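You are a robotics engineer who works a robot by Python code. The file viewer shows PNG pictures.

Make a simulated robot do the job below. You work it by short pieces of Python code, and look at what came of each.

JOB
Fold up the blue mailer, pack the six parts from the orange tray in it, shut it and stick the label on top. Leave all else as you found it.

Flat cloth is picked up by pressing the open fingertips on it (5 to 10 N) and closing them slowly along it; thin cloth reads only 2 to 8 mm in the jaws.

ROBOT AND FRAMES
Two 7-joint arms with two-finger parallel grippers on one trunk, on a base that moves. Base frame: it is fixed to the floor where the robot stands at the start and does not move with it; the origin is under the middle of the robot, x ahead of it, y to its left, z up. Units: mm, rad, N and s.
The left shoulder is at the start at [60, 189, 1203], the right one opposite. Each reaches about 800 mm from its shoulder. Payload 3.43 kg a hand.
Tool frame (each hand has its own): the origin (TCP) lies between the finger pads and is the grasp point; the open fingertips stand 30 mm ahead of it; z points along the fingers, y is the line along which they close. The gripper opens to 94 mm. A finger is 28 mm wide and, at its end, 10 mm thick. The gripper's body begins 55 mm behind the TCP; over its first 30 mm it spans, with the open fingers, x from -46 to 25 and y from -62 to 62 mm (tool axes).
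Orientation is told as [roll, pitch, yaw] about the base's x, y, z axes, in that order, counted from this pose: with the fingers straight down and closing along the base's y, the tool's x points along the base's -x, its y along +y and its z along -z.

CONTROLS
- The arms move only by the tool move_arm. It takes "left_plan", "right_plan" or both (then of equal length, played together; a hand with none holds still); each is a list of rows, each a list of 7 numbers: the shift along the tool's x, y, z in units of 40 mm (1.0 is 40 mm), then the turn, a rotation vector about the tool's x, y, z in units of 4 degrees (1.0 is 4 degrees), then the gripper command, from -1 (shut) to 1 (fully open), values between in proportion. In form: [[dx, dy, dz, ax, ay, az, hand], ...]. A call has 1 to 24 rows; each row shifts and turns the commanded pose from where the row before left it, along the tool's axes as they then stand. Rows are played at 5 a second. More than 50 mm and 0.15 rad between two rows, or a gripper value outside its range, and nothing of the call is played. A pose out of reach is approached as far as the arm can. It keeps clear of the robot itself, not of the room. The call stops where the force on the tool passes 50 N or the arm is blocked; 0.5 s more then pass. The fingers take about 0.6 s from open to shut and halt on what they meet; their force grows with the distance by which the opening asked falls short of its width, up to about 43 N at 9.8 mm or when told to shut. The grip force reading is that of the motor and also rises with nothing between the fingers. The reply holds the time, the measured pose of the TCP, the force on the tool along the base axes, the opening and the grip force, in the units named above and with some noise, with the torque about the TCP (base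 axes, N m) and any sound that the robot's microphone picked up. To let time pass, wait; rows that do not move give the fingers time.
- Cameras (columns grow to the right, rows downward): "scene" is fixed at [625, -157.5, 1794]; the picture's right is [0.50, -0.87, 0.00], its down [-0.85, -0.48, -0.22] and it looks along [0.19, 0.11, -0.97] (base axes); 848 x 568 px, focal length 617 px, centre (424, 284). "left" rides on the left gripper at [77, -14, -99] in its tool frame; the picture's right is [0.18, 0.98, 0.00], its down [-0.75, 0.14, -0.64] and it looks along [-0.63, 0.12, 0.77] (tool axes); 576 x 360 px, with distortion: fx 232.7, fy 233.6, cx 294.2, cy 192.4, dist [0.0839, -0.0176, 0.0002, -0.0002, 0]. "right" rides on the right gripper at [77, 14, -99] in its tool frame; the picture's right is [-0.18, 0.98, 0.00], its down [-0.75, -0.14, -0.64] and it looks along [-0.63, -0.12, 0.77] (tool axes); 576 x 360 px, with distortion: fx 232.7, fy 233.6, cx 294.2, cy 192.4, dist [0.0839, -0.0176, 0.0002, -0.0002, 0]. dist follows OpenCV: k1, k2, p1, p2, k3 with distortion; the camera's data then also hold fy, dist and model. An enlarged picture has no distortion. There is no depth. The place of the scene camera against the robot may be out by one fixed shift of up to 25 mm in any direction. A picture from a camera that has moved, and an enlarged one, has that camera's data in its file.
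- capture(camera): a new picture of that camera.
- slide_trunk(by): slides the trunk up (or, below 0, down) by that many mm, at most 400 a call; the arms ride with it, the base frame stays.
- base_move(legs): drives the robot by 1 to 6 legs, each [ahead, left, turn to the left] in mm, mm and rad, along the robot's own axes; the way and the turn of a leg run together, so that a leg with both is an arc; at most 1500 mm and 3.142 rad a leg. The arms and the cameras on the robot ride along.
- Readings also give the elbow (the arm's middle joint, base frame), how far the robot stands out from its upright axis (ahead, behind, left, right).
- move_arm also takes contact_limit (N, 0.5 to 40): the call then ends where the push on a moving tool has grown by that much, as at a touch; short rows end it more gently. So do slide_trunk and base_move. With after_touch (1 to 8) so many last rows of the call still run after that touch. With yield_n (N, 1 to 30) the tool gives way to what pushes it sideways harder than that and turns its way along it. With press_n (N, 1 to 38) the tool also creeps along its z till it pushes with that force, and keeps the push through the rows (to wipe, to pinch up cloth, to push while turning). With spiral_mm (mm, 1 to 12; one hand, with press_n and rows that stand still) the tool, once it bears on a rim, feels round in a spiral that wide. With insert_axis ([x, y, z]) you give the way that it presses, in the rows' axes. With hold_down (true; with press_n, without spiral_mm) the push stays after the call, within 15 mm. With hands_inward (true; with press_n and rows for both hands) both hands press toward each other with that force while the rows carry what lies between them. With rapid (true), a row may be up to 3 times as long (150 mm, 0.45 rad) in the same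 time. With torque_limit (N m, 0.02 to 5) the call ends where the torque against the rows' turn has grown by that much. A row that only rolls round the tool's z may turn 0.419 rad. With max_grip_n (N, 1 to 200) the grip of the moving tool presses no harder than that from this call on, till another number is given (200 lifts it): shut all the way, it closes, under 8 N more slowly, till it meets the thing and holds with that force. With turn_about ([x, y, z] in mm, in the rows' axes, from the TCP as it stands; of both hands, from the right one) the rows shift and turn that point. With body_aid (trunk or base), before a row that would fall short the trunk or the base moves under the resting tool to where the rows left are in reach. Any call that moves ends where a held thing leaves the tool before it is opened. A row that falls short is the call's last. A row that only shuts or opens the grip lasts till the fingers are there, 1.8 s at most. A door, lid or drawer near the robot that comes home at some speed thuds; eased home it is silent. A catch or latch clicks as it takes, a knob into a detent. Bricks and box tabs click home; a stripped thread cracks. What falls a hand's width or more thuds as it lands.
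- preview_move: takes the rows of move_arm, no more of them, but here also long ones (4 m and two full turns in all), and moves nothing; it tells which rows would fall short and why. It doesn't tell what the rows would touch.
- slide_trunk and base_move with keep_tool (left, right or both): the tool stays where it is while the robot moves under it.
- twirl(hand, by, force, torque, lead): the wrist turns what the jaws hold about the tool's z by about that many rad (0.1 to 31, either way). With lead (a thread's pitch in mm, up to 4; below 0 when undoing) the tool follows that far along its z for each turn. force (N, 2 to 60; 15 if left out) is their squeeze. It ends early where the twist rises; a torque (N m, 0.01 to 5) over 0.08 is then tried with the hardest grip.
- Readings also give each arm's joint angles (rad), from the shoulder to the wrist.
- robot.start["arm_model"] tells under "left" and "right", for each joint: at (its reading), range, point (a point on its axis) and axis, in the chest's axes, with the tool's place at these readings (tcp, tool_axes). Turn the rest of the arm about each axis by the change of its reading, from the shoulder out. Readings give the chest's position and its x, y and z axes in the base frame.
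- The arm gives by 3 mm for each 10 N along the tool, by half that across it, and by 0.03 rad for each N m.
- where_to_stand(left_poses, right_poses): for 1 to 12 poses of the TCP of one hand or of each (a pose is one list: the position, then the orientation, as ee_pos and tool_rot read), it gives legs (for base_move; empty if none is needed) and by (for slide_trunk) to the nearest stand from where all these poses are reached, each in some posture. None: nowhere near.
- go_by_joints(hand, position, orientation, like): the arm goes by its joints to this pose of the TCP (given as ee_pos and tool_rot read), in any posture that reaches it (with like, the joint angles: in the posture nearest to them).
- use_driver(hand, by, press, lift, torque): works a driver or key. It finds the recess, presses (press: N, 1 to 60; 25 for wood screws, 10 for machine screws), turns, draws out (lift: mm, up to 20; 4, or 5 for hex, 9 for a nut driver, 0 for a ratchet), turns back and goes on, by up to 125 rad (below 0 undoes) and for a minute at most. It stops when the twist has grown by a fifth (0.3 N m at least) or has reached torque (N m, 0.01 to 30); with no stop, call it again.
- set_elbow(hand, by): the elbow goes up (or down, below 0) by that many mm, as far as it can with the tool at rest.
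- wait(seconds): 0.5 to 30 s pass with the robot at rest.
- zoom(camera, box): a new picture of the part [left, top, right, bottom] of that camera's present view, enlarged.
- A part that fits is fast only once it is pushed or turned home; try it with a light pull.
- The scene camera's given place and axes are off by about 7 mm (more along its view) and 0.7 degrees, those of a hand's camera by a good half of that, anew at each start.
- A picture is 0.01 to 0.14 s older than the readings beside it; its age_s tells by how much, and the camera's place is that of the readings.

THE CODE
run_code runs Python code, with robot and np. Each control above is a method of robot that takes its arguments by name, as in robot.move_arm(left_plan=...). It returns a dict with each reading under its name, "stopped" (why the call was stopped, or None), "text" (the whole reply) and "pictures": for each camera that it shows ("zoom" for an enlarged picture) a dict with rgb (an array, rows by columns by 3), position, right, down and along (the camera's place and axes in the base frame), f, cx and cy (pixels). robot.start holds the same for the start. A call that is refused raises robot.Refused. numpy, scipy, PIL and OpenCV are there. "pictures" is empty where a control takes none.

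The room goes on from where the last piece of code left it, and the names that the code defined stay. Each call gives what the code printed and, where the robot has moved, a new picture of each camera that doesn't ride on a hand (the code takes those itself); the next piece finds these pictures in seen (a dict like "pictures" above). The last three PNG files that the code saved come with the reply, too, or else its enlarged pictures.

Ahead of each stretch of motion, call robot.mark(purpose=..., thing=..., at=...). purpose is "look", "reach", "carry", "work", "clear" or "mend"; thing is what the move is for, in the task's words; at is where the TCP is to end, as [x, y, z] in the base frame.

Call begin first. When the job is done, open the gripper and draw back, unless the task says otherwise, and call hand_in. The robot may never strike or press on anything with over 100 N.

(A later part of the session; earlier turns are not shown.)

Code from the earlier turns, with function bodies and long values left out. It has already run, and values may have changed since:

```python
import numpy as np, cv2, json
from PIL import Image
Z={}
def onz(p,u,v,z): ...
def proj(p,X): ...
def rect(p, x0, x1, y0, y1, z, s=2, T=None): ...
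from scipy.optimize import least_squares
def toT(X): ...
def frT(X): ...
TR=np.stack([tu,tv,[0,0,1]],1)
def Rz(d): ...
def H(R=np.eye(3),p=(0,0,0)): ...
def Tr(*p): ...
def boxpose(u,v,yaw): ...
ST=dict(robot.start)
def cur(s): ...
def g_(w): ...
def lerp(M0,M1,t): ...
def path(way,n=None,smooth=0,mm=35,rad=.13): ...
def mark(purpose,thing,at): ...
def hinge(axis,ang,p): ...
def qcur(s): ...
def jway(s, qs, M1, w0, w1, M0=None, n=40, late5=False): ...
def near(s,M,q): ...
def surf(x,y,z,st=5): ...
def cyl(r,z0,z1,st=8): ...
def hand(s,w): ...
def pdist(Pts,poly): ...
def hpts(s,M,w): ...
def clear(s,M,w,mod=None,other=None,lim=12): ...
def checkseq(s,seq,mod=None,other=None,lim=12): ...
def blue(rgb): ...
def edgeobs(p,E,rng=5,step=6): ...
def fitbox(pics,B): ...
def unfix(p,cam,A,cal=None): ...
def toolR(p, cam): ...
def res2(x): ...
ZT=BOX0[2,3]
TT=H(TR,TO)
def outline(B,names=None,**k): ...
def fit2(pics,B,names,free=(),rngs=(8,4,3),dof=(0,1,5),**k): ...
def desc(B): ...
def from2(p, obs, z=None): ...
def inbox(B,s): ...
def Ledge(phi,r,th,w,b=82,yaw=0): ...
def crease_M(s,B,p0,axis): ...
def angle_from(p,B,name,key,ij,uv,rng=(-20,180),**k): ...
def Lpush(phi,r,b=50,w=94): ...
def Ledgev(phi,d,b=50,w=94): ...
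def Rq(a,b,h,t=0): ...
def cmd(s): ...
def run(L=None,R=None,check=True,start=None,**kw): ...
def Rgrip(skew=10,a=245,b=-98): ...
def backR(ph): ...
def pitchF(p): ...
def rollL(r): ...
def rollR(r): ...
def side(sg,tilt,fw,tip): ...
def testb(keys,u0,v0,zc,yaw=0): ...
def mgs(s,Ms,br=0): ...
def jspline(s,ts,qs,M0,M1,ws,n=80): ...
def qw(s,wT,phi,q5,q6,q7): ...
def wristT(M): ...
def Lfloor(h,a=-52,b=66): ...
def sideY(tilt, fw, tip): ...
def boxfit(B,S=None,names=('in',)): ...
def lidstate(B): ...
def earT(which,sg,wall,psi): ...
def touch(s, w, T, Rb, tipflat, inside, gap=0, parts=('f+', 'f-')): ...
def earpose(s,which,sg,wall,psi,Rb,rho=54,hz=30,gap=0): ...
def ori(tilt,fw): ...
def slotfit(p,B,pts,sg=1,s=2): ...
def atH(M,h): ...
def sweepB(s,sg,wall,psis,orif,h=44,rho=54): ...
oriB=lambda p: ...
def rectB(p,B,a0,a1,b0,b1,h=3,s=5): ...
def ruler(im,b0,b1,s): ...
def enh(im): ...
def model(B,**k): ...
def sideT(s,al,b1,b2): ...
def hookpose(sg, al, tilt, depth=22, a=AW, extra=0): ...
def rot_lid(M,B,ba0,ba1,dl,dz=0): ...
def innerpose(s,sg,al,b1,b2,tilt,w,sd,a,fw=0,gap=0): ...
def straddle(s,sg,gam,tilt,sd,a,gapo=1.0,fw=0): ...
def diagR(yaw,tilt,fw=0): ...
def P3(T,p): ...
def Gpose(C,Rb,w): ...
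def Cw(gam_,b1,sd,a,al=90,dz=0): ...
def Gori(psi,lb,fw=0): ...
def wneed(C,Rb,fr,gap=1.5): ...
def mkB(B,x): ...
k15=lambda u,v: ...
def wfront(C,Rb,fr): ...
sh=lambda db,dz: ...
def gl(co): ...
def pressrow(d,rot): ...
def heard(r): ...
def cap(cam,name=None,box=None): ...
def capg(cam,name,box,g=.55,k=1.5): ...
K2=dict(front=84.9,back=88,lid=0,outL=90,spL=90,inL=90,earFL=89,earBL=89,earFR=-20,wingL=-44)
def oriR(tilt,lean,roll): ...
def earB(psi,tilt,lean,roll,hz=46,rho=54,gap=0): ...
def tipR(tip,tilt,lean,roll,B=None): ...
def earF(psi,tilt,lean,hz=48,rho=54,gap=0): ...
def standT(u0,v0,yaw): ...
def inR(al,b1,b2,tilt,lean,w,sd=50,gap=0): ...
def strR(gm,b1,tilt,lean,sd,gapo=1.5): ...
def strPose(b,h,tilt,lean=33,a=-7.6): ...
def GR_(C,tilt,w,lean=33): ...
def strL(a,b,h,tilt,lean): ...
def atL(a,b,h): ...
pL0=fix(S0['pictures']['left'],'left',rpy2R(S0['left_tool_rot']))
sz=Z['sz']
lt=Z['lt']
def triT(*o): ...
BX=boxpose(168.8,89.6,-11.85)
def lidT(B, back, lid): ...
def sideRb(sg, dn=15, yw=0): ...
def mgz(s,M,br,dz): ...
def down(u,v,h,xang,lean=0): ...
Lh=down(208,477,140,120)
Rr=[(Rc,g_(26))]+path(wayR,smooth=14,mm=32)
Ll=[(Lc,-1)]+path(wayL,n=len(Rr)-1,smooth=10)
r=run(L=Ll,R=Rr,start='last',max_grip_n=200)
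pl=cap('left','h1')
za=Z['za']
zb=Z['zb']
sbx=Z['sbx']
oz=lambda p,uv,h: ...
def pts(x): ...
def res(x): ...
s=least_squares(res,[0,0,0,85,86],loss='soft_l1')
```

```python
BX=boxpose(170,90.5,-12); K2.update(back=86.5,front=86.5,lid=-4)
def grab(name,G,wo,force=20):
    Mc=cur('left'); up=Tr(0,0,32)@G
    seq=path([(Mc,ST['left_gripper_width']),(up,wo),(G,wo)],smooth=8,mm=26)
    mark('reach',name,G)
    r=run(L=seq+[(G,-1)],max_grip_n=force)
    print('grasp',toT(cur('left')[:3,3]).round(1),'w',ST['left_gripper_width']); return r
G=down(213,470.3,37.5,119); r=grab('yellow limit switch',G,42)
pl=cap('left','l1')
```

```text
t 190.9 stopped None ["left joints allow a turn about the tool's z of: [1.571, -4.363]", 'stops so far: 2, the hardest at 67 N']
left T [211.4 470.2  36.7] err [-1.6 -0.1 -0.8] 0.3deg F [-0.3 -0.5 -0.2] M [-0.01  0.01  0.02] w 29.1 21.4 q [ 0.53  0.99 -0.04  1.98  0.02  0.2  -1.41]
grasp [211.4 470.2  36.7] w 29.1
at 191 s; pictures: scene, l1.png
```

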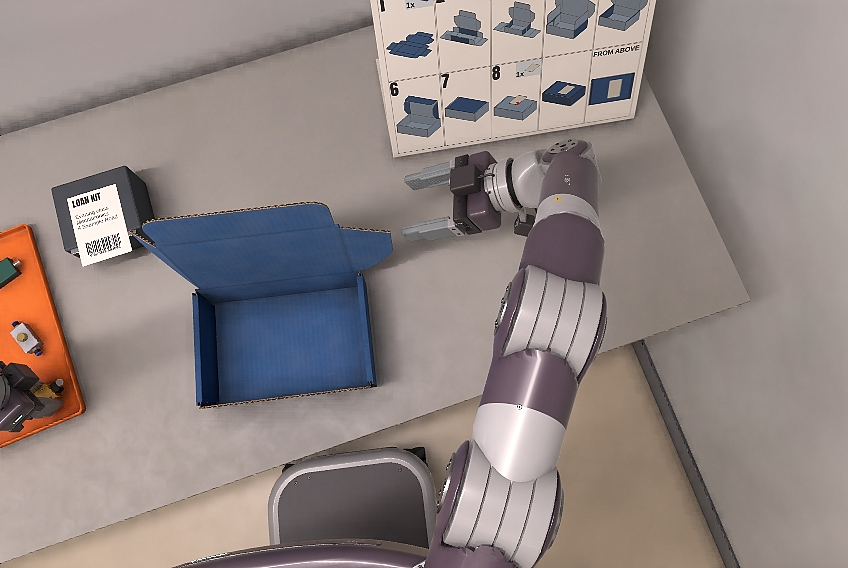

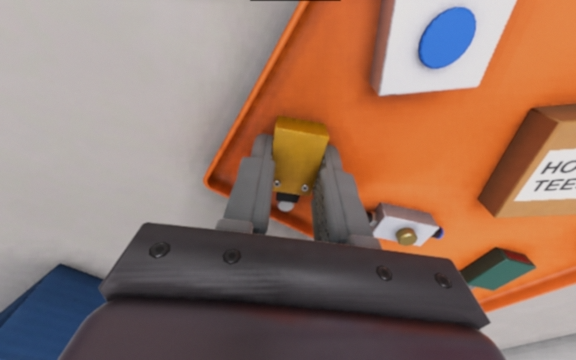

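```python
l1=Z['l1']; Z['g1']=l1
print('white',triT((za,247,138),(l1,379,95)),triT((za,376,130),(l1,477,86)),triT((za,322,64),(l1,447,37)))
def placepose(G,a,b,xang,dyaw=0,dh=.6):
    Rn=Rz(168+dyaw-xang)@(np.linalg.inv(TT)@G)[:3,:3]; p=toT(P3(BX,(a,b,0))); p[2]=toT(G[:3,3])[2]+dh
    return TT@H(Rn,p)
def zat(M,h): N=M.copy(); N[2,3]=ZT+h; return N
def lefthi(M0,M1,w0,w1,h=128):
    # a flowing arch between two poses, by way of the free ground in front of the dispenser and the lid's wing
    A_,B_=zat(M0,h),zat(M1,h); mid=lerp(A_,B_,.5); t=toT(mid[:3,3]); t[0]=min(t[0],245); t[2]=h+12; mid[:3,3]=frT(t)
    return [(A_,w0),(mid,(w0+w1)/2),(B_,w1)]
def carry(name,P_,check=True):
    G=cur('left'); w=ST['left_gripper_width']
    way=[(G,0),(Tr(0,0,35)@G,0)]+lefthi(G,P_,0,0)+[(Tr(0,0,22)@P_,0)]
    way[2]=(lerp(way[2][0],way[3][0],.12),0)
    seq=path(way,smooth=22,mm=34); md=dict(model(BX,**K2)); md.pop('base')
    checkseq('left',[(m,g_(w)) for m,g in seq[2:]],md,None,lim=8)
    mark('carry',name+' into the blue mailer',P_)
    return run(L=seq)
def setdown(name,P_,wo,nxt,nname,wn):
    r=run(L=[(Tr(0,0,9)@P_,-1),(Tr(0,0,2.5)@P_,-1),(P_,-1)]); f=ST['left_force'][2]
    if f>8: print('pressing',f)
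    Mc=cur('left'); way=[(Mc,wo),(Tr(0,0,55)@Mc,wo)]+lefthi(Mc,nxt,wo,wn,h=125)[:2]+[(nxt,wn)]
    seq=path(way,smooth=22,mm=36)
    mark('clear',name,Tr(0,0,55)@Mc); run(L=[(Mc,g_(wo))])
    mark('reach',nname,nxt); return run(L=seq,start='last')
Pl=placepose(cur('left'),-29,0,119); r=carry('yellow limit switch',Pl)
if r and not r['stopped']:
    r=setdown('yellow limit switch',Pl,42,down(216,562,118,134),'white button box',66)
    pl=cap('left','h2'); Image.fromarray(rect(pl,120,500,380,700,20,2.5,T=frT)).save('ra.png')
```

```text
white (array([212.8, 532.1,  26.3]), [0.3, 0.3]) (array([245.8, 561.9,  22.2]), [0.7, 0.7]) (array([215.7, 561.7,  25.4]), [0.4, 0.4])
t 195.2 stopped None ["left joints allow a turn about the tool's z of: [3.491, -2.443]", 'stops so far: 2, the hardest at 67 N']
left T [142.   98.8  58.9] err [ 0.4  2.3 -0.4] 0.5deg F [-0.1  0.3 -0.6] M [ 0.03 -0.   -0.01] w 29.1 20.9 q [-0.53  0.89  0.04  1.94 -0.02  0.26  0.54]
t 196.3 stopped None ["left joints allow a turn about the tool's z of: [3.491, -2.443]", 'stops so far: 2, the hardest at 67 N']
left T [141.8  95.7  37.1] err [ 0.1 -0.8 -0.2] 0.3deg F [ 0.  -0.8 -0.2] M [0.02 0.01 0.02] w 29.1 20.7 q [-0.53  0.96  0.05  1.89  0.03  0.23  0.5 ]
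t 196.8 stopped None ["left joints allow a turn about the tool's z of: [3.491, -2.443]", 'stops so far: 2, the hardest at 67 N']
left T [142.   96.2  37.3] err [0.2 0.5 0.2] 0.0deg F [-0.9 -0.2  0.1] M [-0.01  0.01  0.01] w 42.1 0.0 q [-0.52  0.96  0.05  1.89  0.03  0.24  0.5 ]
t 201.3 stopped None ["left joints allow a turn about the tool's z of: [1.571, -4.363]", 'stops so far: 2, the hardest at 67 N']
left T [214.1 564.3 117.3] err [-1.9  2.3 -0.7] 0.2deg F [ 0.1 -1.1  0. ] M [-0.01  0.02  0.01] w 65.9 0.1 q [ 0.74  0.78  0.05  1.81  0.    0.5  -1.34]
at 201 s; pictures: scene, h2.png, ra.png
```

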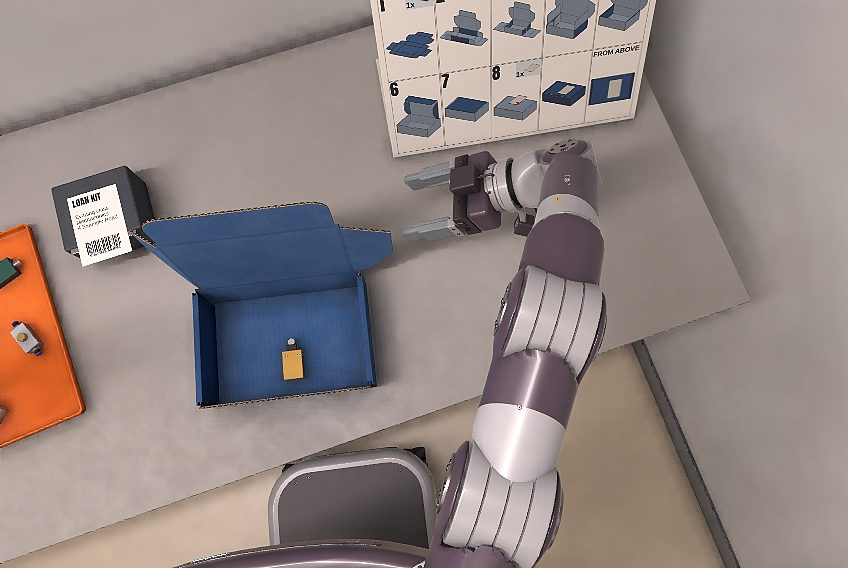

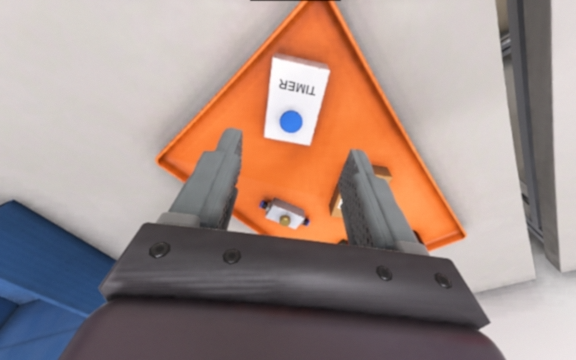

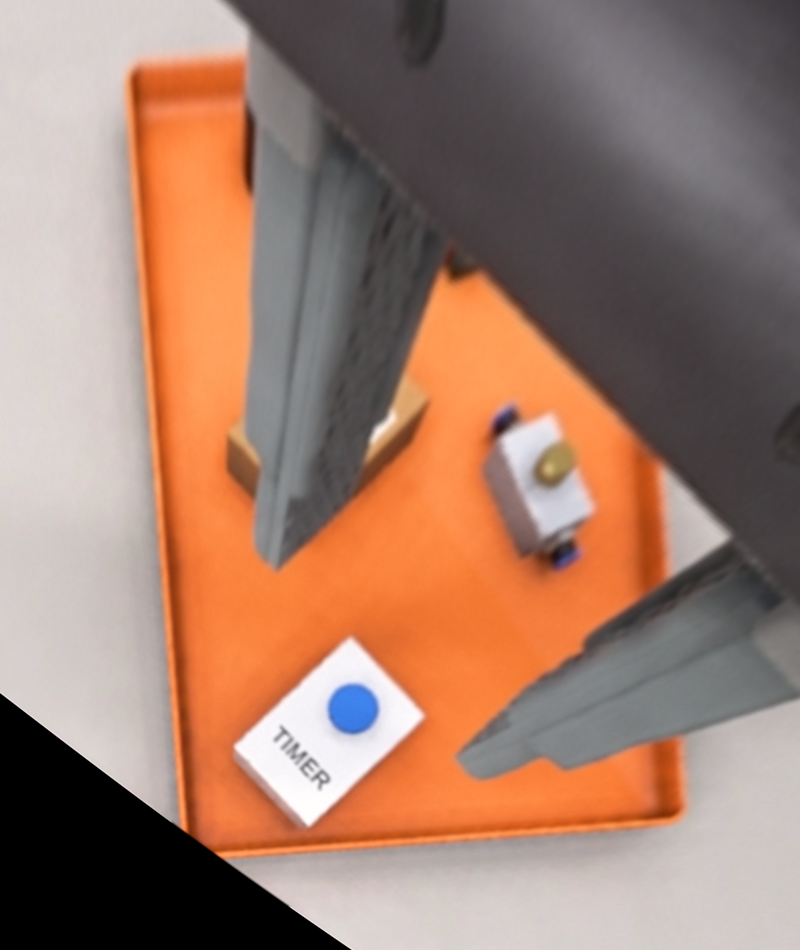

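```python
r=grab('white timer',down(209,567.2,37.5,133),54); pl=cap('left','g2')
w=ST['left_gripper_width']
if 38<w<46:
    Pl=placepose(cur('left'),43,66,133)
    print(clear('left',Pl,54,{k:v for k,v in model(BX,**K2).items() if k!='base'},None,12))
```

```text
t 203.5 stopped None ["left joints allow a turn about the tool's z of: [1.571, -4.363]", 'stops so far: 2, the hardest at 67 N']
left T [209.5 566.   37. ] err [ 0.5 -1.2 -0.5] 0.4deg F [0.2 0.3 0.6] M [-0.03 -0.06 -0.01] w 43.2 16.7 q [ 0.75  0.96  0.12  1.72  0.    0.35 -1.37]
grasp [209.5 566.   37. ] w 43.2
{'f+/table': 7.3, 'f+/spL': 11.5, 'f-/table': 7.7, 'body/lid': 0.3, 'wrist/lid': 10.4}
at 204 s; pictures: scene, g2.png
```

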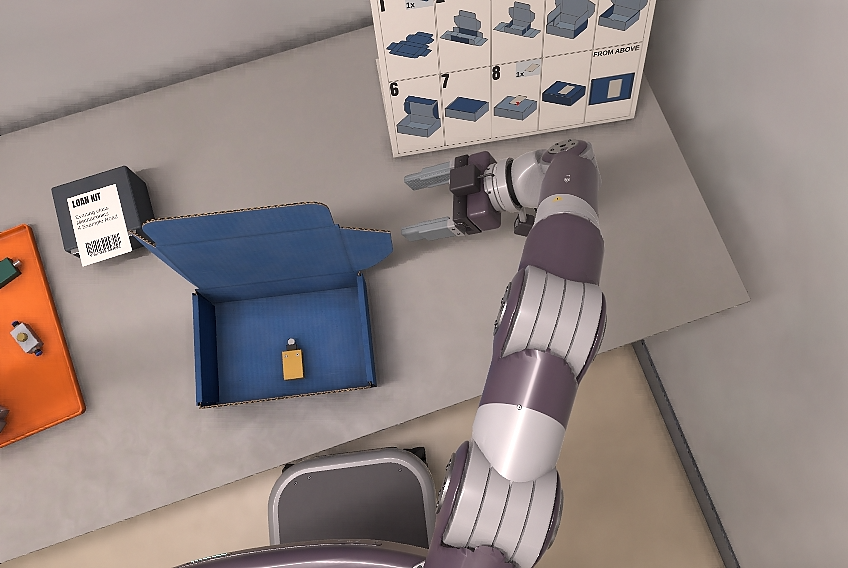

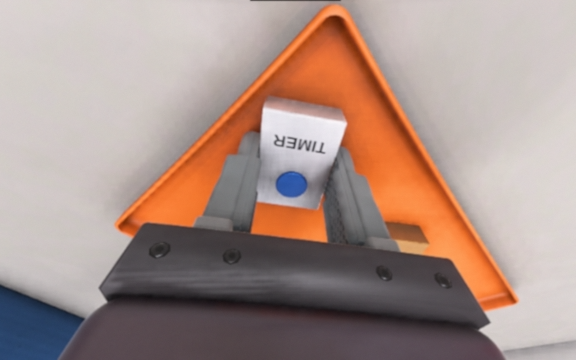

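```python
Pl=placepose(cur('left'),-25,64,133); r=carry('white timer',Pl)
Gv=down(311.5,480,37.5,203.5,10)
if r and not r['stopped']:
    r=setdown('white timer',Pl,55,Gv@Tr(0,0,-80),'silver valve',44)
    pl=cap('left','h3'); Image.fromarray(rect(pl,230,520,400,660,20,3,T=frT)).save('ra.png')
```

```text
t 207.7 stopped None ["left joints allow a turn about the tool's z of: [3.316, -2.618]", 'stops so far: 2, the hardest at 67 N']
left T [159.5 157.3  61.6] err [ 0.7 -1.   2. ] 0.3deg F [-0.3  0.2  0.5] M [ 0.01 -0.02 -0.01] w 43.2 16.4 q [-0.37  0.75  0.25  1.92  0.03  0.22  0.34]
t 208.7 stopped None ["left joints allow a turn about the tool's z of: [3.316, -2.618]", 'stops so far: 2, the hardest at 67 N']
left T [156.4 158.9  36.6] err [-2.5  0.6 -1. ] 0.2deg F [0.1 0.9 2. ] M [-0.05 -0.04  0.  ] w 43.2 16.4 q [-0.36  0.82  0.27  1.87  0.04  0.18  0.32]
t 209.6 stopped None ["left joints allow a turn about the tool's z of: [3.316, -2.618]", 'stops so far: 2, the hardest at 67 N']
left T [159.4 159.3  36.4] err [ 3.   0.4 -0.2] 0.1deg F [-0.1  0.2  0.2] M [-0.02 -0.03 -0.01] w 55.3 0.0 q [-0.36  0.82  0.27  1.87  0.04  0.18  0.32]
t 213.5 stopped None ["left joints allow a turn about the tool's z of: [3.142, -2.793]", 'stops so far: 2, the hardest at 67 N']
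left T [297.8 476.1 115.4] err [-0.3 -0.1 -0.9] 0.4deg F [0.4 0.5 0.3] M [-0.02  0.01 -0.03] w 43.3 0.0 q [ 0.48  0.74  0.18  1.7  -0.01  0.34  0.15]
at 214 s; pictures: scene, h3.png, ra.png
```

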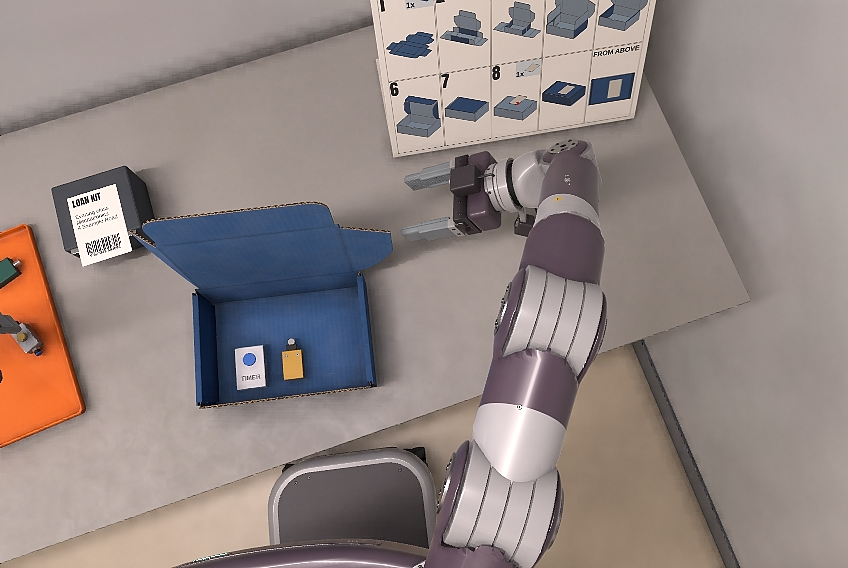

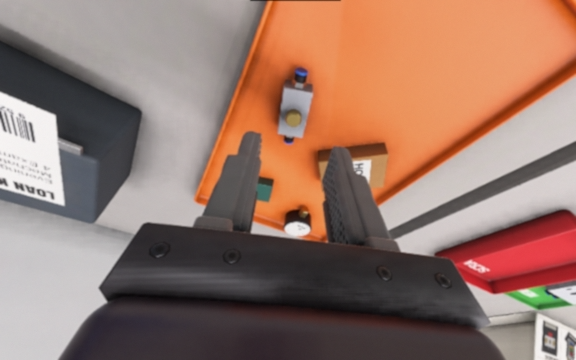

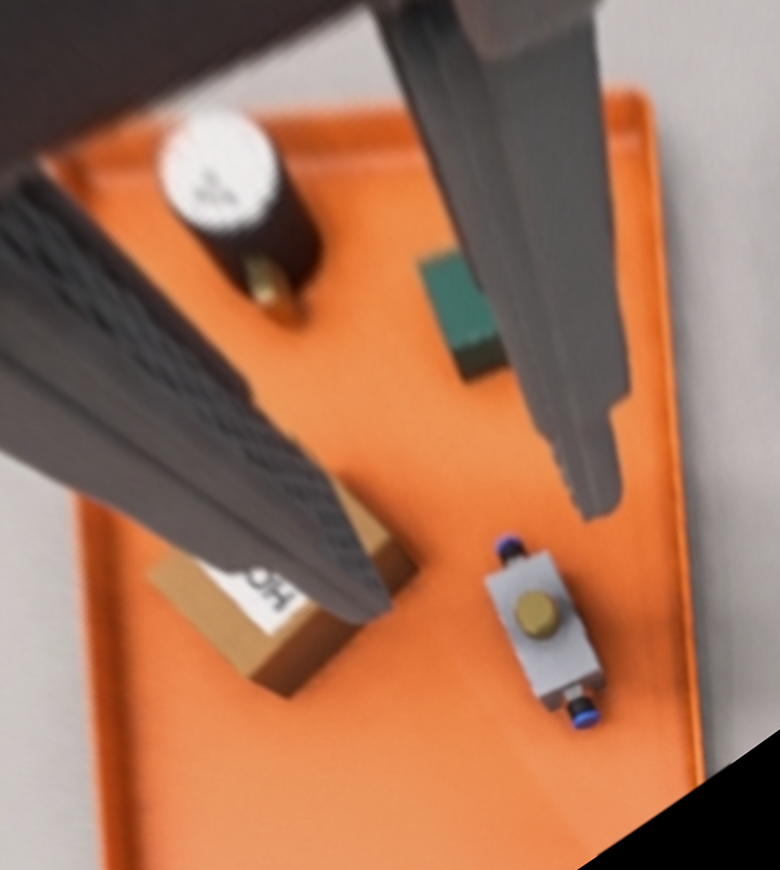

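```python
def downc(u,v,xang,lean,h=38.5):   # pads' middle on (u,v) at the parts' height
    M=down(u,v,h,xang,lean); z=M[:3,2]; M[:3,3]-=np.r_[z[:2],0]*24; return M
def placec(G,a,b,xang,dyaw=0):
    M=placepose(G,a,b,xang,dyaw); z=M[:3,2]; M[:3,3]-=np.r_[z[:2],0]*24; return M
r=grab('silver valve',downc(311.8,479,203.2,10),36); pl=cap('left','g3')
w=ST['left_gripper_width']; Pl=placec(cur('left'),43.5,0,203.2)
c=clear('left',Pl,36,{k:v for k,v in model(BX,**K2).items() if k!='base'},None,12); print(c)
Gc=downc(336,571,135,12); print(mgs('left',[Gc,Gc@Tr(0,0,-80)],1))
if 19<w<26 and min([v for k,v in c.items() if 'table' not in k]+[99])>4:
    r=carry('silver valve',Pl)
    if r and not r['stopped']:
        r=setdown('silver valve',Pl,35,Gc@Tr(0,0,-80),'carton of hose tees',64)
        pl=cap('left','h4'); Image.fromarray(rect(pl,230,520,400,660,20,3,T=frT)).save('ra.png')
```

```text
t 215.8 stopped None ["left joints allow a turn about the tool's z of: [3.142, -2.793]", 'stops so far: 2, the hardest at 67 N']
left T [306.9 479.   38. ] err [-0.9  1.1 -0.5] 0.3deg F [-0.5  1.  -0.2] M [0.04 0.   0.  ] w 23.0 21.2 q [0.48 0.95 0.22 1.56 0.01 0.25 0.11]
grasp [306.9 479.   38. ] w 23.0
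{'f+/table': 6.0, 'f-/table': 7.1}
[0.58, 0.53]
t 220.1 stopped None ["left joints allow a turn about the tool's z of: [3.665, -2.269]", 'stops so far: 2, the hardest at 67 N']
left T [210.   81.1  63.2] err [ 1.2 -1.7  2.6] 0.2deg F [ 1.4  1.1 -0.1] M [-0.03  0.02  0.01] w 23.0 20.8 q [-0.48  0.8   0.32  1.63 -0.23  0.24  0.69]
t 221.0 stopped None ["left joints allow a turn about the tool's z of: [3.84, -2.269]", 'stops so far: 2, the hardest at 67 N']
left T [210.1  85.1  36.8] err [ 1.3  2.2 -1.8] 0.2deg F [ 0.  -0.4  0.5] M [-0.03 -0.01  0.  ] w 23.0 20.8 q [-0.47  0.85  0.35  1.59 -0.28  0.2   0.74]
t 221.6 stopped None ["left joints allow a turn about the tool's z of: [3.84, -2.269]", 'stops so far: 2, the hardest at 67 N']
left T [210.5  85.1  36.6] err [ 0.4 -0.  -0.2] 0.6deg F [-0.5  0.5 -0.2] M [ 0.04  0.06 -0.02] w 35.0 0.1 q [-0.47  0.85  0.34  1.59 -0.24  0.2   0.7 ]
t 225.4 stopped None ["left joints allow a turn about the tool's z of: [1.745, -4.189]", 'stops so far: 2, the hardest at 67 N']
left T [315.8 561.  113.7] err [-0.6 -1.  -3.1] 0.8deg F [-0.9 -0.1  0. ] M [-0.02 -0.01 -0.01] w 64.4 0.0 q [ 0.64  0.83  0.19  1.49  0.04  0.43 -1.26]
at 225 s; pictures: scene, g3.png, h4.png, ra.png
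```

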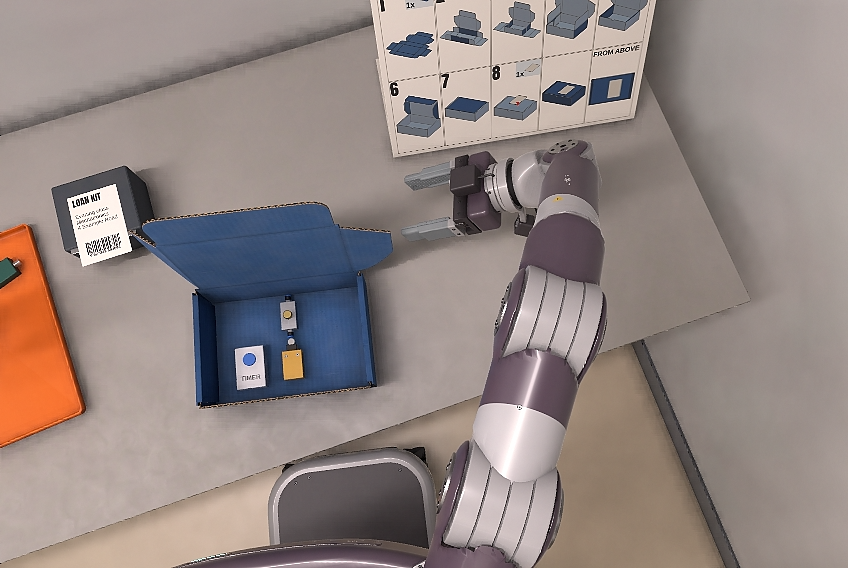

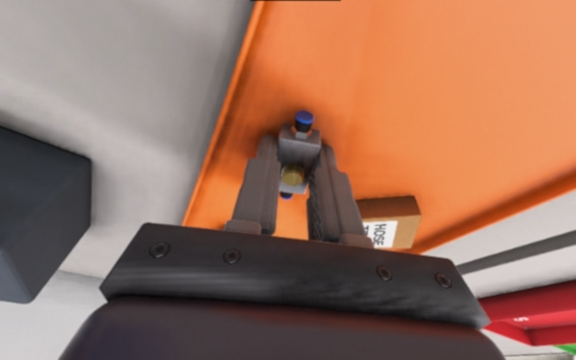

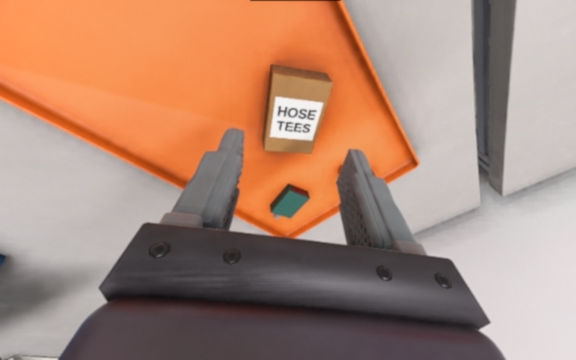

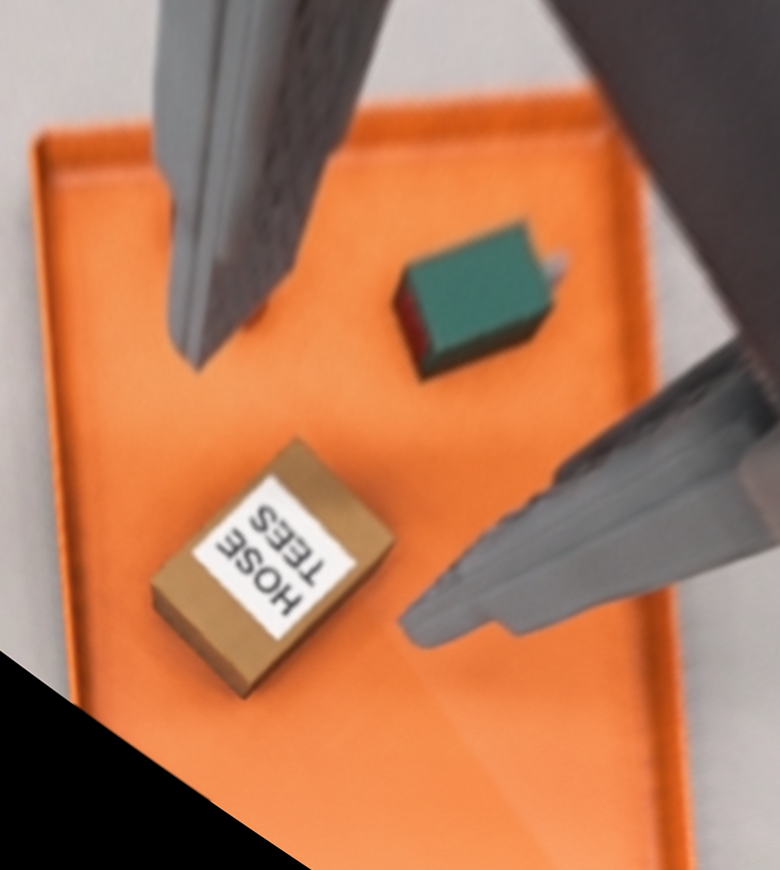

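```python
for le in(0,3,5):
    Gc=downc(333.7,569,134.4,le,37.5); print(le,mgs('left',[Gc,Tr(0,0,35)@Gc,Tr(0,0,80)@Gc],1),(Gc[:3,1]@TR).round(2))
Gc=downc(333.7,569,134.4,2,38); Pl=placec(Gc,-24,-64,134.4)
print(mgs('left',[Pl,Tr(0,0,90)@Pl],1),clear('left',Pl,58,{k:v for k,v in model(BX,**K2).items() if k!='base'},None,12))
for nm,G_ in(('green',downc(426.7,496.2,200.7,15,39)),('gauge',downc(458,585,200,22,40))): print(nm,mgs('left',[G_,Tr(0,0,35)@G_,G_@Tr(0,0,-80)],1),(G_[:3,1]@TR).round(2))
```

```text
0 [0.2, 0.17, 0.1] [0.71 0.7  0.  ]
3 [0.3, 0.27, 0.2] [0.71 0.7  0.05]
5 [0.38, 0.33, 0.26] [0.71 0.7  0.08]
[0.56, 0.38] {'f+/table': 9.4, 'f-/table': 7.2, 'f-/spR': 9.8, 'f-/inR': 10.6}
green [0.43, 0.41, 0.43] [-0.35  0.94 -0.03]
gauge [0.4, 0.38, 0.48] [-0.34  0.94  0.01]
at 225 s; pictures: none, as the robot has not moved
```

```python
r=grab('carton of hose tees',downc(333.7,569,134.4,1.5,37.8),60); pl=cap('left','g4')
w=ST['left_gripper_width']; Pl=placec(cur('left'),-24,-63,134.4)
Gg=downc(426.7,496.2,200.7,15,39.3)
if 43<w<51:
    r=carry('carton of hose tees',Pl)
    if r and not r['stopped']:
        r=setdown('carton of hose tees',Pl,58,Gg@Tr(0,0,-80),'green sensor',68)
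        pl=cap('left','h5'); Image.fromarray(rect(pl,350,520,420,660,20,4,T=frT)).save('ra.png')
```

```text
t 228.6 stopped None ["left joints allow a turn about the tool's z of: [1.745, -4.189]", 'stops so far: 2, the hardest at 67 N']
left T [332.4 569.4  38. ] err [-0.7  0.7  0.2] 0.6deg F [ 0.2  0.2 -0.4] M [-0.02  0.01  0.  ] w 46.7 20.2 q [ 0.64  1.18  0.11  1.14 -0.01  0.69 -1.22]
grasp [332.4 569.4  38. ] w 46.7
t 234.0 stopped None ["left joints allow a turn about the tool's z of: [3.665, -2.269]", 'stops so far: 2, the hardest at 67 N']
left T [134.1  31.9  61.4] err [ 1.  -1.2  0.8] 0.2deg F [-0.2  0.1  0. ] M [ 0.03 -0.   -0.02] w 46.7 20.5 q [-0.67  0.8   0.34  1.54 -0.06  0.46  0.72]
t 234.9 stopped None ["left joints allow a turn about the tool's z of: [3.665, -2.269]", 'stops so far: 2, the hardest at 67 N']
left T [132.8  33.5  39.4] err [-0.3  0.4  0.8] 0.3deg F [ 0.4  0.3 -0.7] M [ 0.01 -0.02 -0.02] w 46.7 20.8 q [-0.66  0.85  0.36  1.52 -0.07  0.43  0.72]
t 235.5 stopped None ["left joints allow a turn about the tool's z of: [3.665, -2.269]", 'stops so far: 2, the hardest at 67 N']
left T [132.6  33.9  39.8] err [-0.2  0.4  0.4] 0.2deg F [-0.4 -0.  -0.2] M [ 0.01  0.01 -0.01] w 57.4 0.0 q [-0.67  0.86  0.36  1.51 -0.07  0.43  0.73]
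t 239.9 stopped None ["left joints allow a turn about the tool's z of: [3.142, -2.793]", 'stops so far: 2, the hardest at 67 N']
left T [402.3 489.5 117.5] err [ 1.7 -0.1  0.9] 0.5deg F [-0.2 -0.3 -0.2] M [ 0.02 -0.04  0.  ] w 68.1 0.0 q [ 0.45  0.94  0.2   1.2  -0.01  0.54  0.12]
at 240 s; pictures: scene, g4.png, h5.png, ra.png
```

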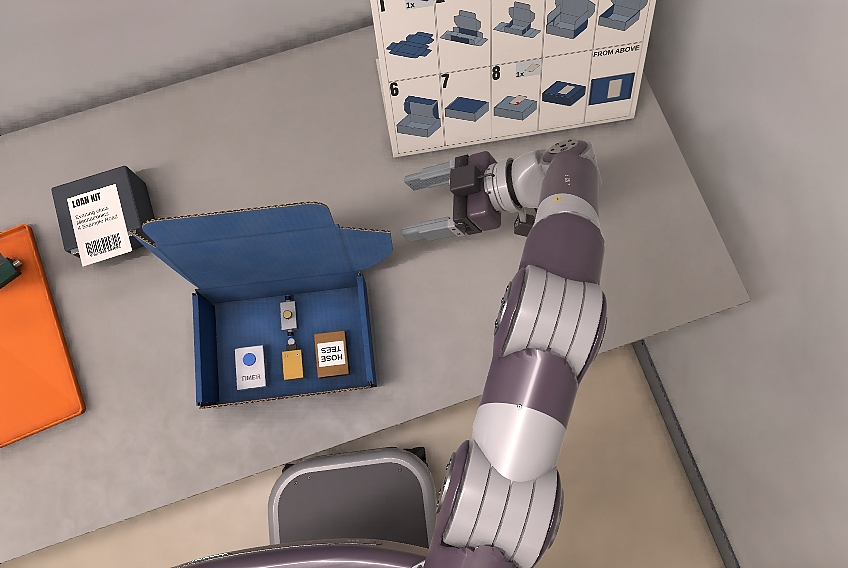

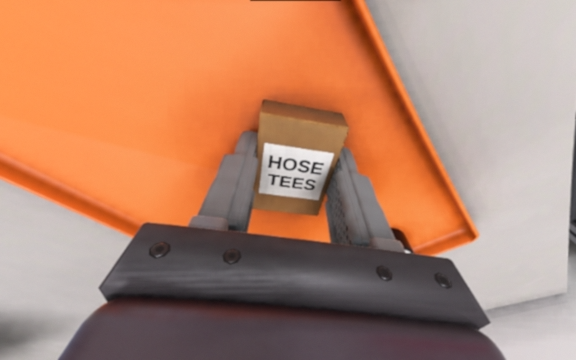

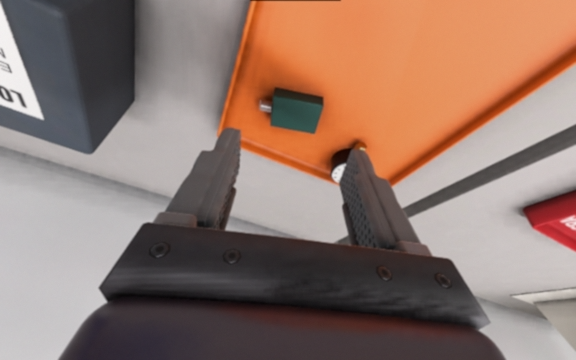

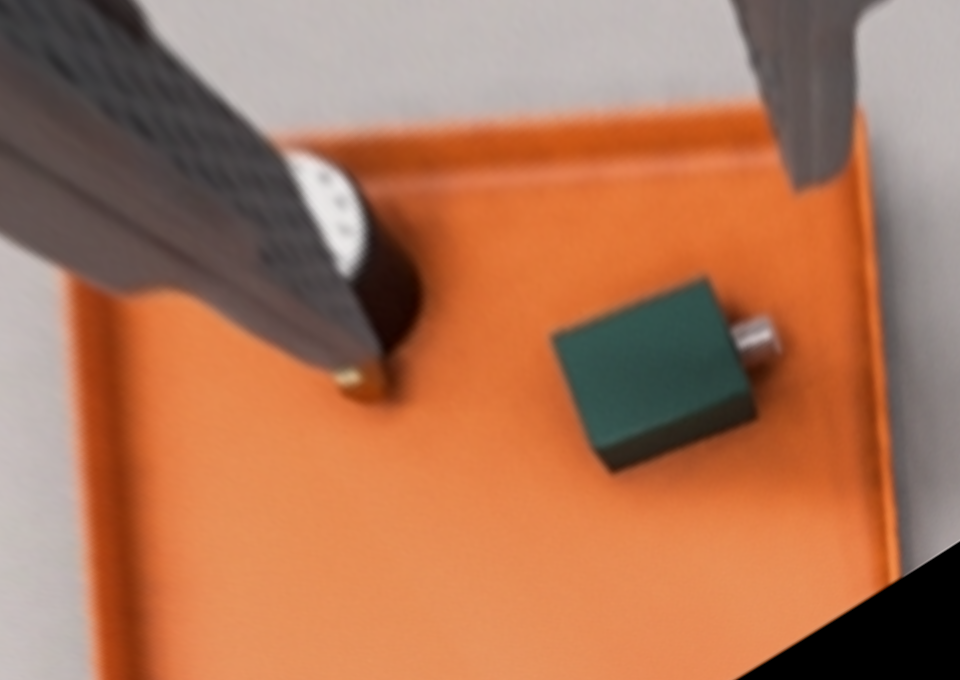

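```python
Gg=downc(438,495,200.3,11,37.3); print(mgs('left',[Gg,Tr(0,0,35)@Gg],1))
r=grab('green sensor',Gg,61,15); pl=cap('left','g5',box=(200,90,400,240))
```

```text
[0.24, 0.21]
t 242.6 stopped None ["left joints allow a turn about the tool's z of: [3.142, -2.793]", 'stops so far: 2, the hardest at 67 N']
left T [434.1 492.7  37. ] err [ 0.5 -1.2 -0.3] 0.2deg F [-0.3  0.1  0.6] M [-0.03  0.02 -0.02] w 54.4 12.7 q [0.45 1.34 0.08 0.81 0.   0.72 0.11]
grasp [434.1 492.7  37. ] w 54.4
at 243 s; pictures: scene, g5.png
```

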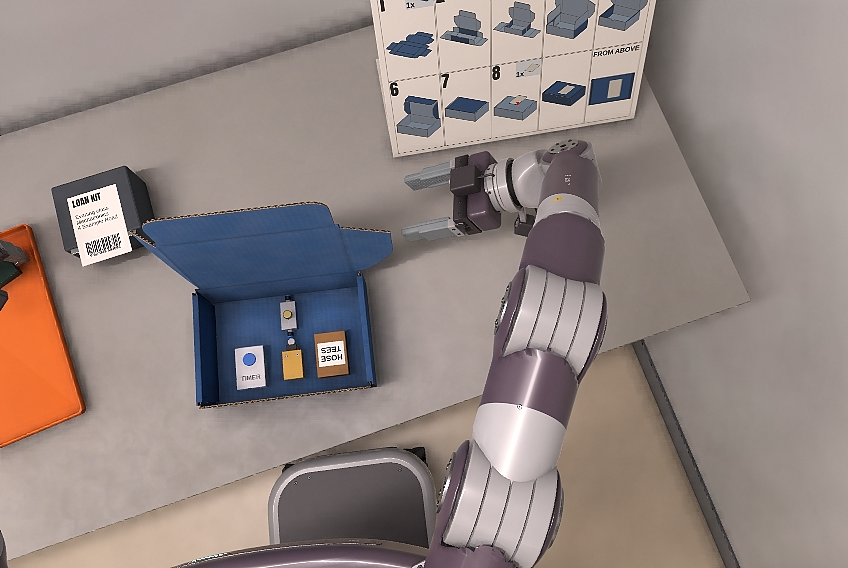

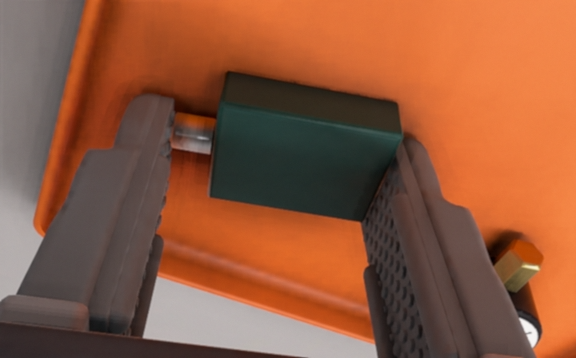

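```python
Pl=placec(cur('left'),48,-62,200.3); Pl[2,3]+=.4
print(clear('left',Pl,64,{k:v for k,v in model(BX,**K2).items() if k!='base'},None,12))
Gq=downc(460,584,201,20,40.5)
r=carry('green sensor',Pl); print(ST['left_gripper_width'])
if r and not r['stopped'] and ST['left_gripper_width']>50:
    r=setdown('green sensor',Pl,63,Gq@Tr(0,0,-80),'pressure gauge',62)
    pl=cap('left','h6'); Image.fromarray(rect(pl,380,540,500,670,22,5,T=frT)).save('ra.png')
```

```text
{'f+/table': 5.0, 'f-/table': 6.6, 'f-/spR': 11.9}
t 247.5 stopped None ["left joints allow a turn about the tool's z of: [3.84, -2.094]", 'stops so far: 2, the hardest at 67 N']
left T [199.5  20.9  61.3] err [-0.3 -0.4  1.3] 0.2deg F [ 0.4 -0.2 -0.6] M [ 0.03 -0.02  0.  ] w 54.4 12.2 q [-0.6   0.82  0.41  1.41 -0.26  0.35  0.84]
54.4
t 248.4 stopped None ["left joints allow a turn about the tool's z of: [3.84, -2.094]", 'stops so far: 2, the hardest at 67 N']
left T [200.3  22.3  38.2] err [0.6 1.  0.2] 0.1deg F [-0.1  0.   0.5] M [-0.01  0.03 -0.03] w 54.4 12.7 q [-0.6   0.88  0.42  1.37 -0.29  0.32  0.87]
t 249.0 stopped None ["left joints allow a turn about the tool's z of: [3.84, -2.094]", 'stops so far: 2, the hardest at 67 N']
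left T [200.3  22.5  38.3] err [-0.1  0.2  0.1] 0.5deg F [-0.3 -0.1  0.1] M [-0.02 -0.01  0.01] w 63.1 0.0 q [-0.6   0.87  0.43  1.37 -0.31  0.31  0.89]
t 255.1 stopped None ["left joints allow a turn about the tool's z of: [2.967, -2.967]", 'stops so far: 2, the hardest at 67 N']
left T [426.5 569.6 111.2] err [-0.3 -1.5 -4.5] 0.4deg F [-0.9  0.4  1.2] M [-0.03  0.04  0.01] w 63.4 0.0 q [ 0.57  1.11  0.09  1.04  0.01  0.56 -0.01]
at 255 s; pictures: scene, h6.png, ra.png
```

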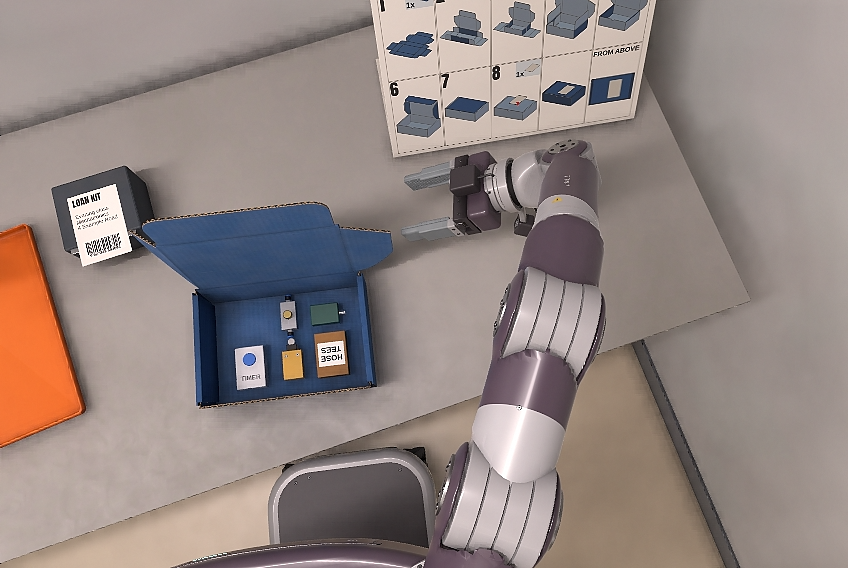

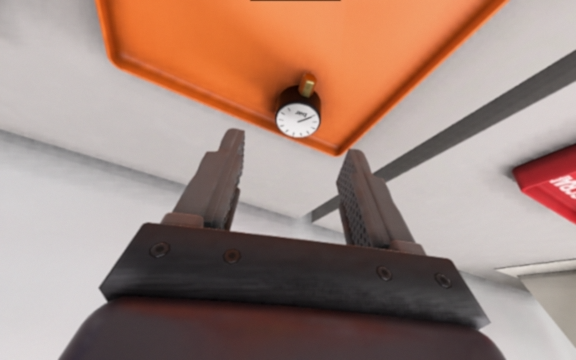

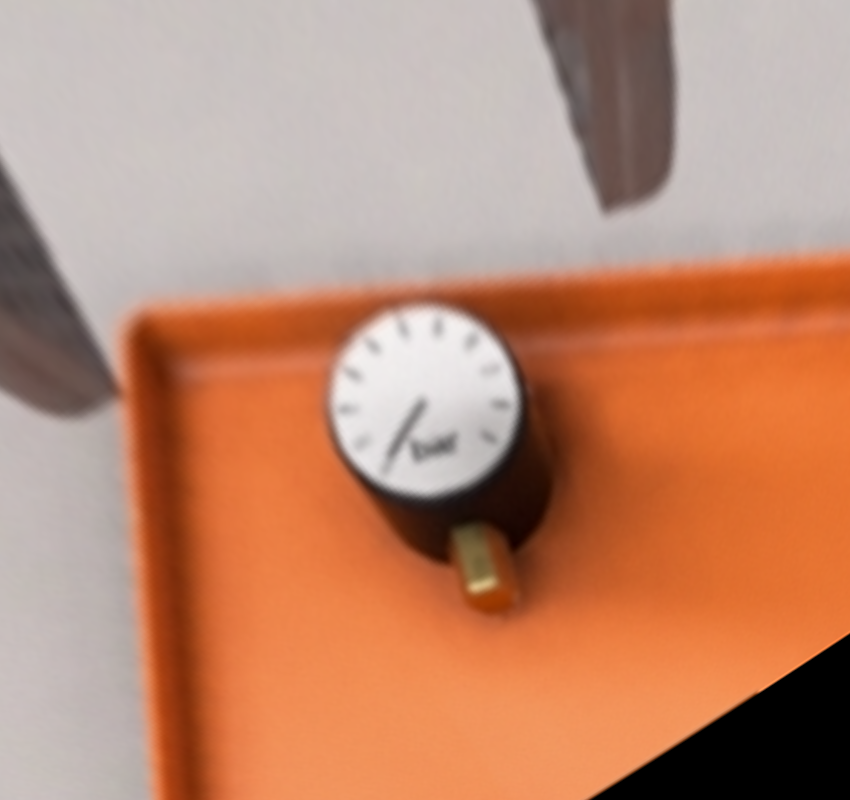

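```python
Gq=downc(459.7,584.6,201,19,39); print(mgs('left',[Gq,Tr(0,0,35)@Gq],1))
r=grab('pressure gauge',Gq,55,18); pl=cap('left','g6',box=(200,90,400,240))
Pl=placec(cur('left'),46,62,201); Pl[2,3]+=.3
print(clear('left',Pl,54,{k:v for k,v in model(BX,**K2).items() if k!='base'},None,12),near('left',Pl,np.array([-.3,.8,.3,1.7,0,.1,.5])).round(2),mgs('left',[Pl],1),mgs('left',[Pl],-1))
```

```text
[0.28, 0.25]
t 257.7 stopped None ["left joints allow a turn about the tool's z of: [2.967, -2.967]", 'stops so far: 2, the hardest at 67 N']
left T [453.5 583.2  38.5] err [ 1.1  1.5 -0.5] 0.2deg F [ 0.7 -0.5  0.5] M [-0.02 -0.01  0.03] w 38.6 16.3 q [ 0.58  1.49 -0.03  0.65  0.    0.7  -0.01]
grasp [453.5 583.2  38.5] w 38.6
{'f+/table': 6.5, 'f-/table': 6.4} [-0.38  0.94  0.07  1.99  0.62 -0.21 -0.26] [0.82] [0.94]
at 258 s; pictures: scene, g6.png
```

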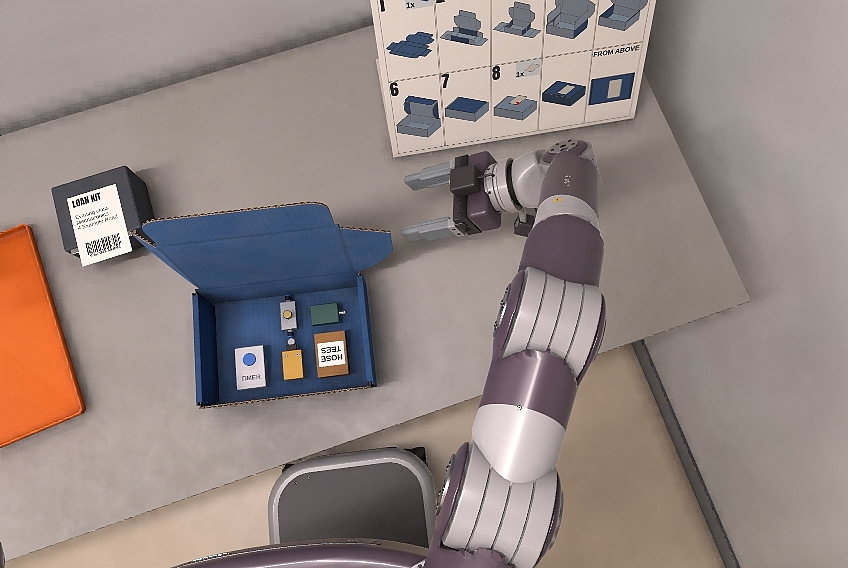

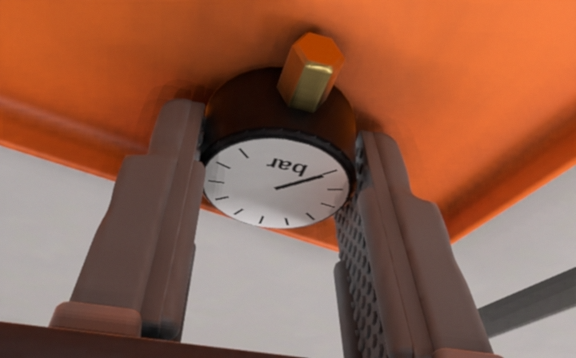

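```python
h3=Z['h3']; h5=Z['h5']
print('label far-left',triT((sz,124,84),(h3,64,205),(h5,43,119))); print('label near-left',triT((sz,151,213),(h3,57,114)))
print('disp top far-left',triT((sz,95,69),(h3,95,222),(h5,91,153))); print('foot far-left',toT(onz(h3,130,143,ZT)).round(),toT(onz(h5,134,100,ZT)).round())
Pl=placec(cur('left'),45,60,201,-20); Pl[2,3]+=.3
print(clear('left',Pl,54,{k:v for k,v in model(BX,**K2).items() if k!='base'},None,12))
G=cur('left'); way=[(G,0),(Tr(0,0,35)@G,0)]+lefthi(G,Pl,0,0)+[(Tr(0,0,22)@Pl,0)]; way[2]=(lerp(way[2][0],way[3][0],.12),0)
q=qcur('left'); o=[]
for m,g in path(way,smooth=22,mm=34): q=near('left',m,q); o.append(q[4:6].round(2).tolist())
print(o)
```

```text
label far-left (array([492.5, 343.7,  70.8]), [0.2, 0.2, 0.4])
label near-left (array([373.9, 345.6,  70.9]), [0.3, 0.3])
disp top far-left (array([515.9, 366. ,  68.7]), [1.3, 0.7, 1.3])
foot far-left [457. 362.   0.] [515. 367.   0.]
{'f+/table': 6.5, 'f+/back': 10.4, 'f+/spL': 8.4, 'f+/inL': 8.7, 'f-/table': 6.4, 'body/outL': 9.3, 'body/spL': 9.8, 'body/inL': 9.1}
[[0.01, 0.68], [0.01, 0.63], [0.03, 0.58], [0.05, 0.48], [0.09, 0.38], [0.13, 0.31], [0.19, 0.24], [0.26, 0.19], [0.36, 0.15], [0.44, 0.12], [0.51, 0.1], [0.45, 0.09], [0.38, 0.09], [0.31, 0.09], [0.24, 0.09], [0.19, 0.08], [0.15, 0.08], [0.21, 0.06], [0.36, 0.03]]
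at 258 s; pictures: none, as the robot has not moved
```

```python
r=carry('pressure gauge',Pl); print(ST['left_gripper_width'])
if r and not r['stopped'] and ST['left_gripper_width']>35:
    r=run(L=[(Tr(0,0,9)@Pl,-1),(Tr(0,0,2.5)@Pl,-1),(Pl,-1)])
    Mc=cur('left'); mark('clear','pressure gauge',Mc); r=run(L=[(Mc,g_(50))])
    pl=cap('left','l1'); ps=cap('scene','s1',box=(110,180,410,420))
```

```text
t 262.6 stopped None ["left joints allow a turn about the tool's z of: [2.793, -5.76]", 'stops so far: 2, the hardest at 67 N']
left T [222.  142.7  63. ] err [ 2.1 -1.3  1.6] 0.5deg F [-0.1  0.1 -0.3] M [-0.01  0.03 -0.02] w 38.6 15.7 q [-0.31  0.42  0.89  1.49  0.49  0.01 -0.52]
38.6
t 264.1 stopped None ["left joints allow a turn about the tool's z of: [2.793, -5.76]", 'stops so far: 2, the hardest at 67 N']
left T [218.4 143.3  39.7] err [-1.4 -0.7  0.3] 0.2deg F [-0.5  0.6 -0.1] M [ 0.01 -0.03  0.  ] w 38.6 16.0 q [-0.31  0.37  1.12  1.29  0.51  0.03 -0.55]
t 264.7 stopped None ["left joints allow a turn about the tool's z of: [2.793, -5.76]", 'stops so far: 2, the hardest at 67 N']
left T [219.5 142.9  39.8] err [ 1.  -0.4  0.1] 0.1deg F [-0.4  0.6  0. ] M [ 0.02  0.01 -0.02] w 49.9 0.1 q [-0.31  0.38  1.11  1.29  0.51  0.03 -0.55]
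at 265 s; pictures: scene, l1.png, s1.png
```

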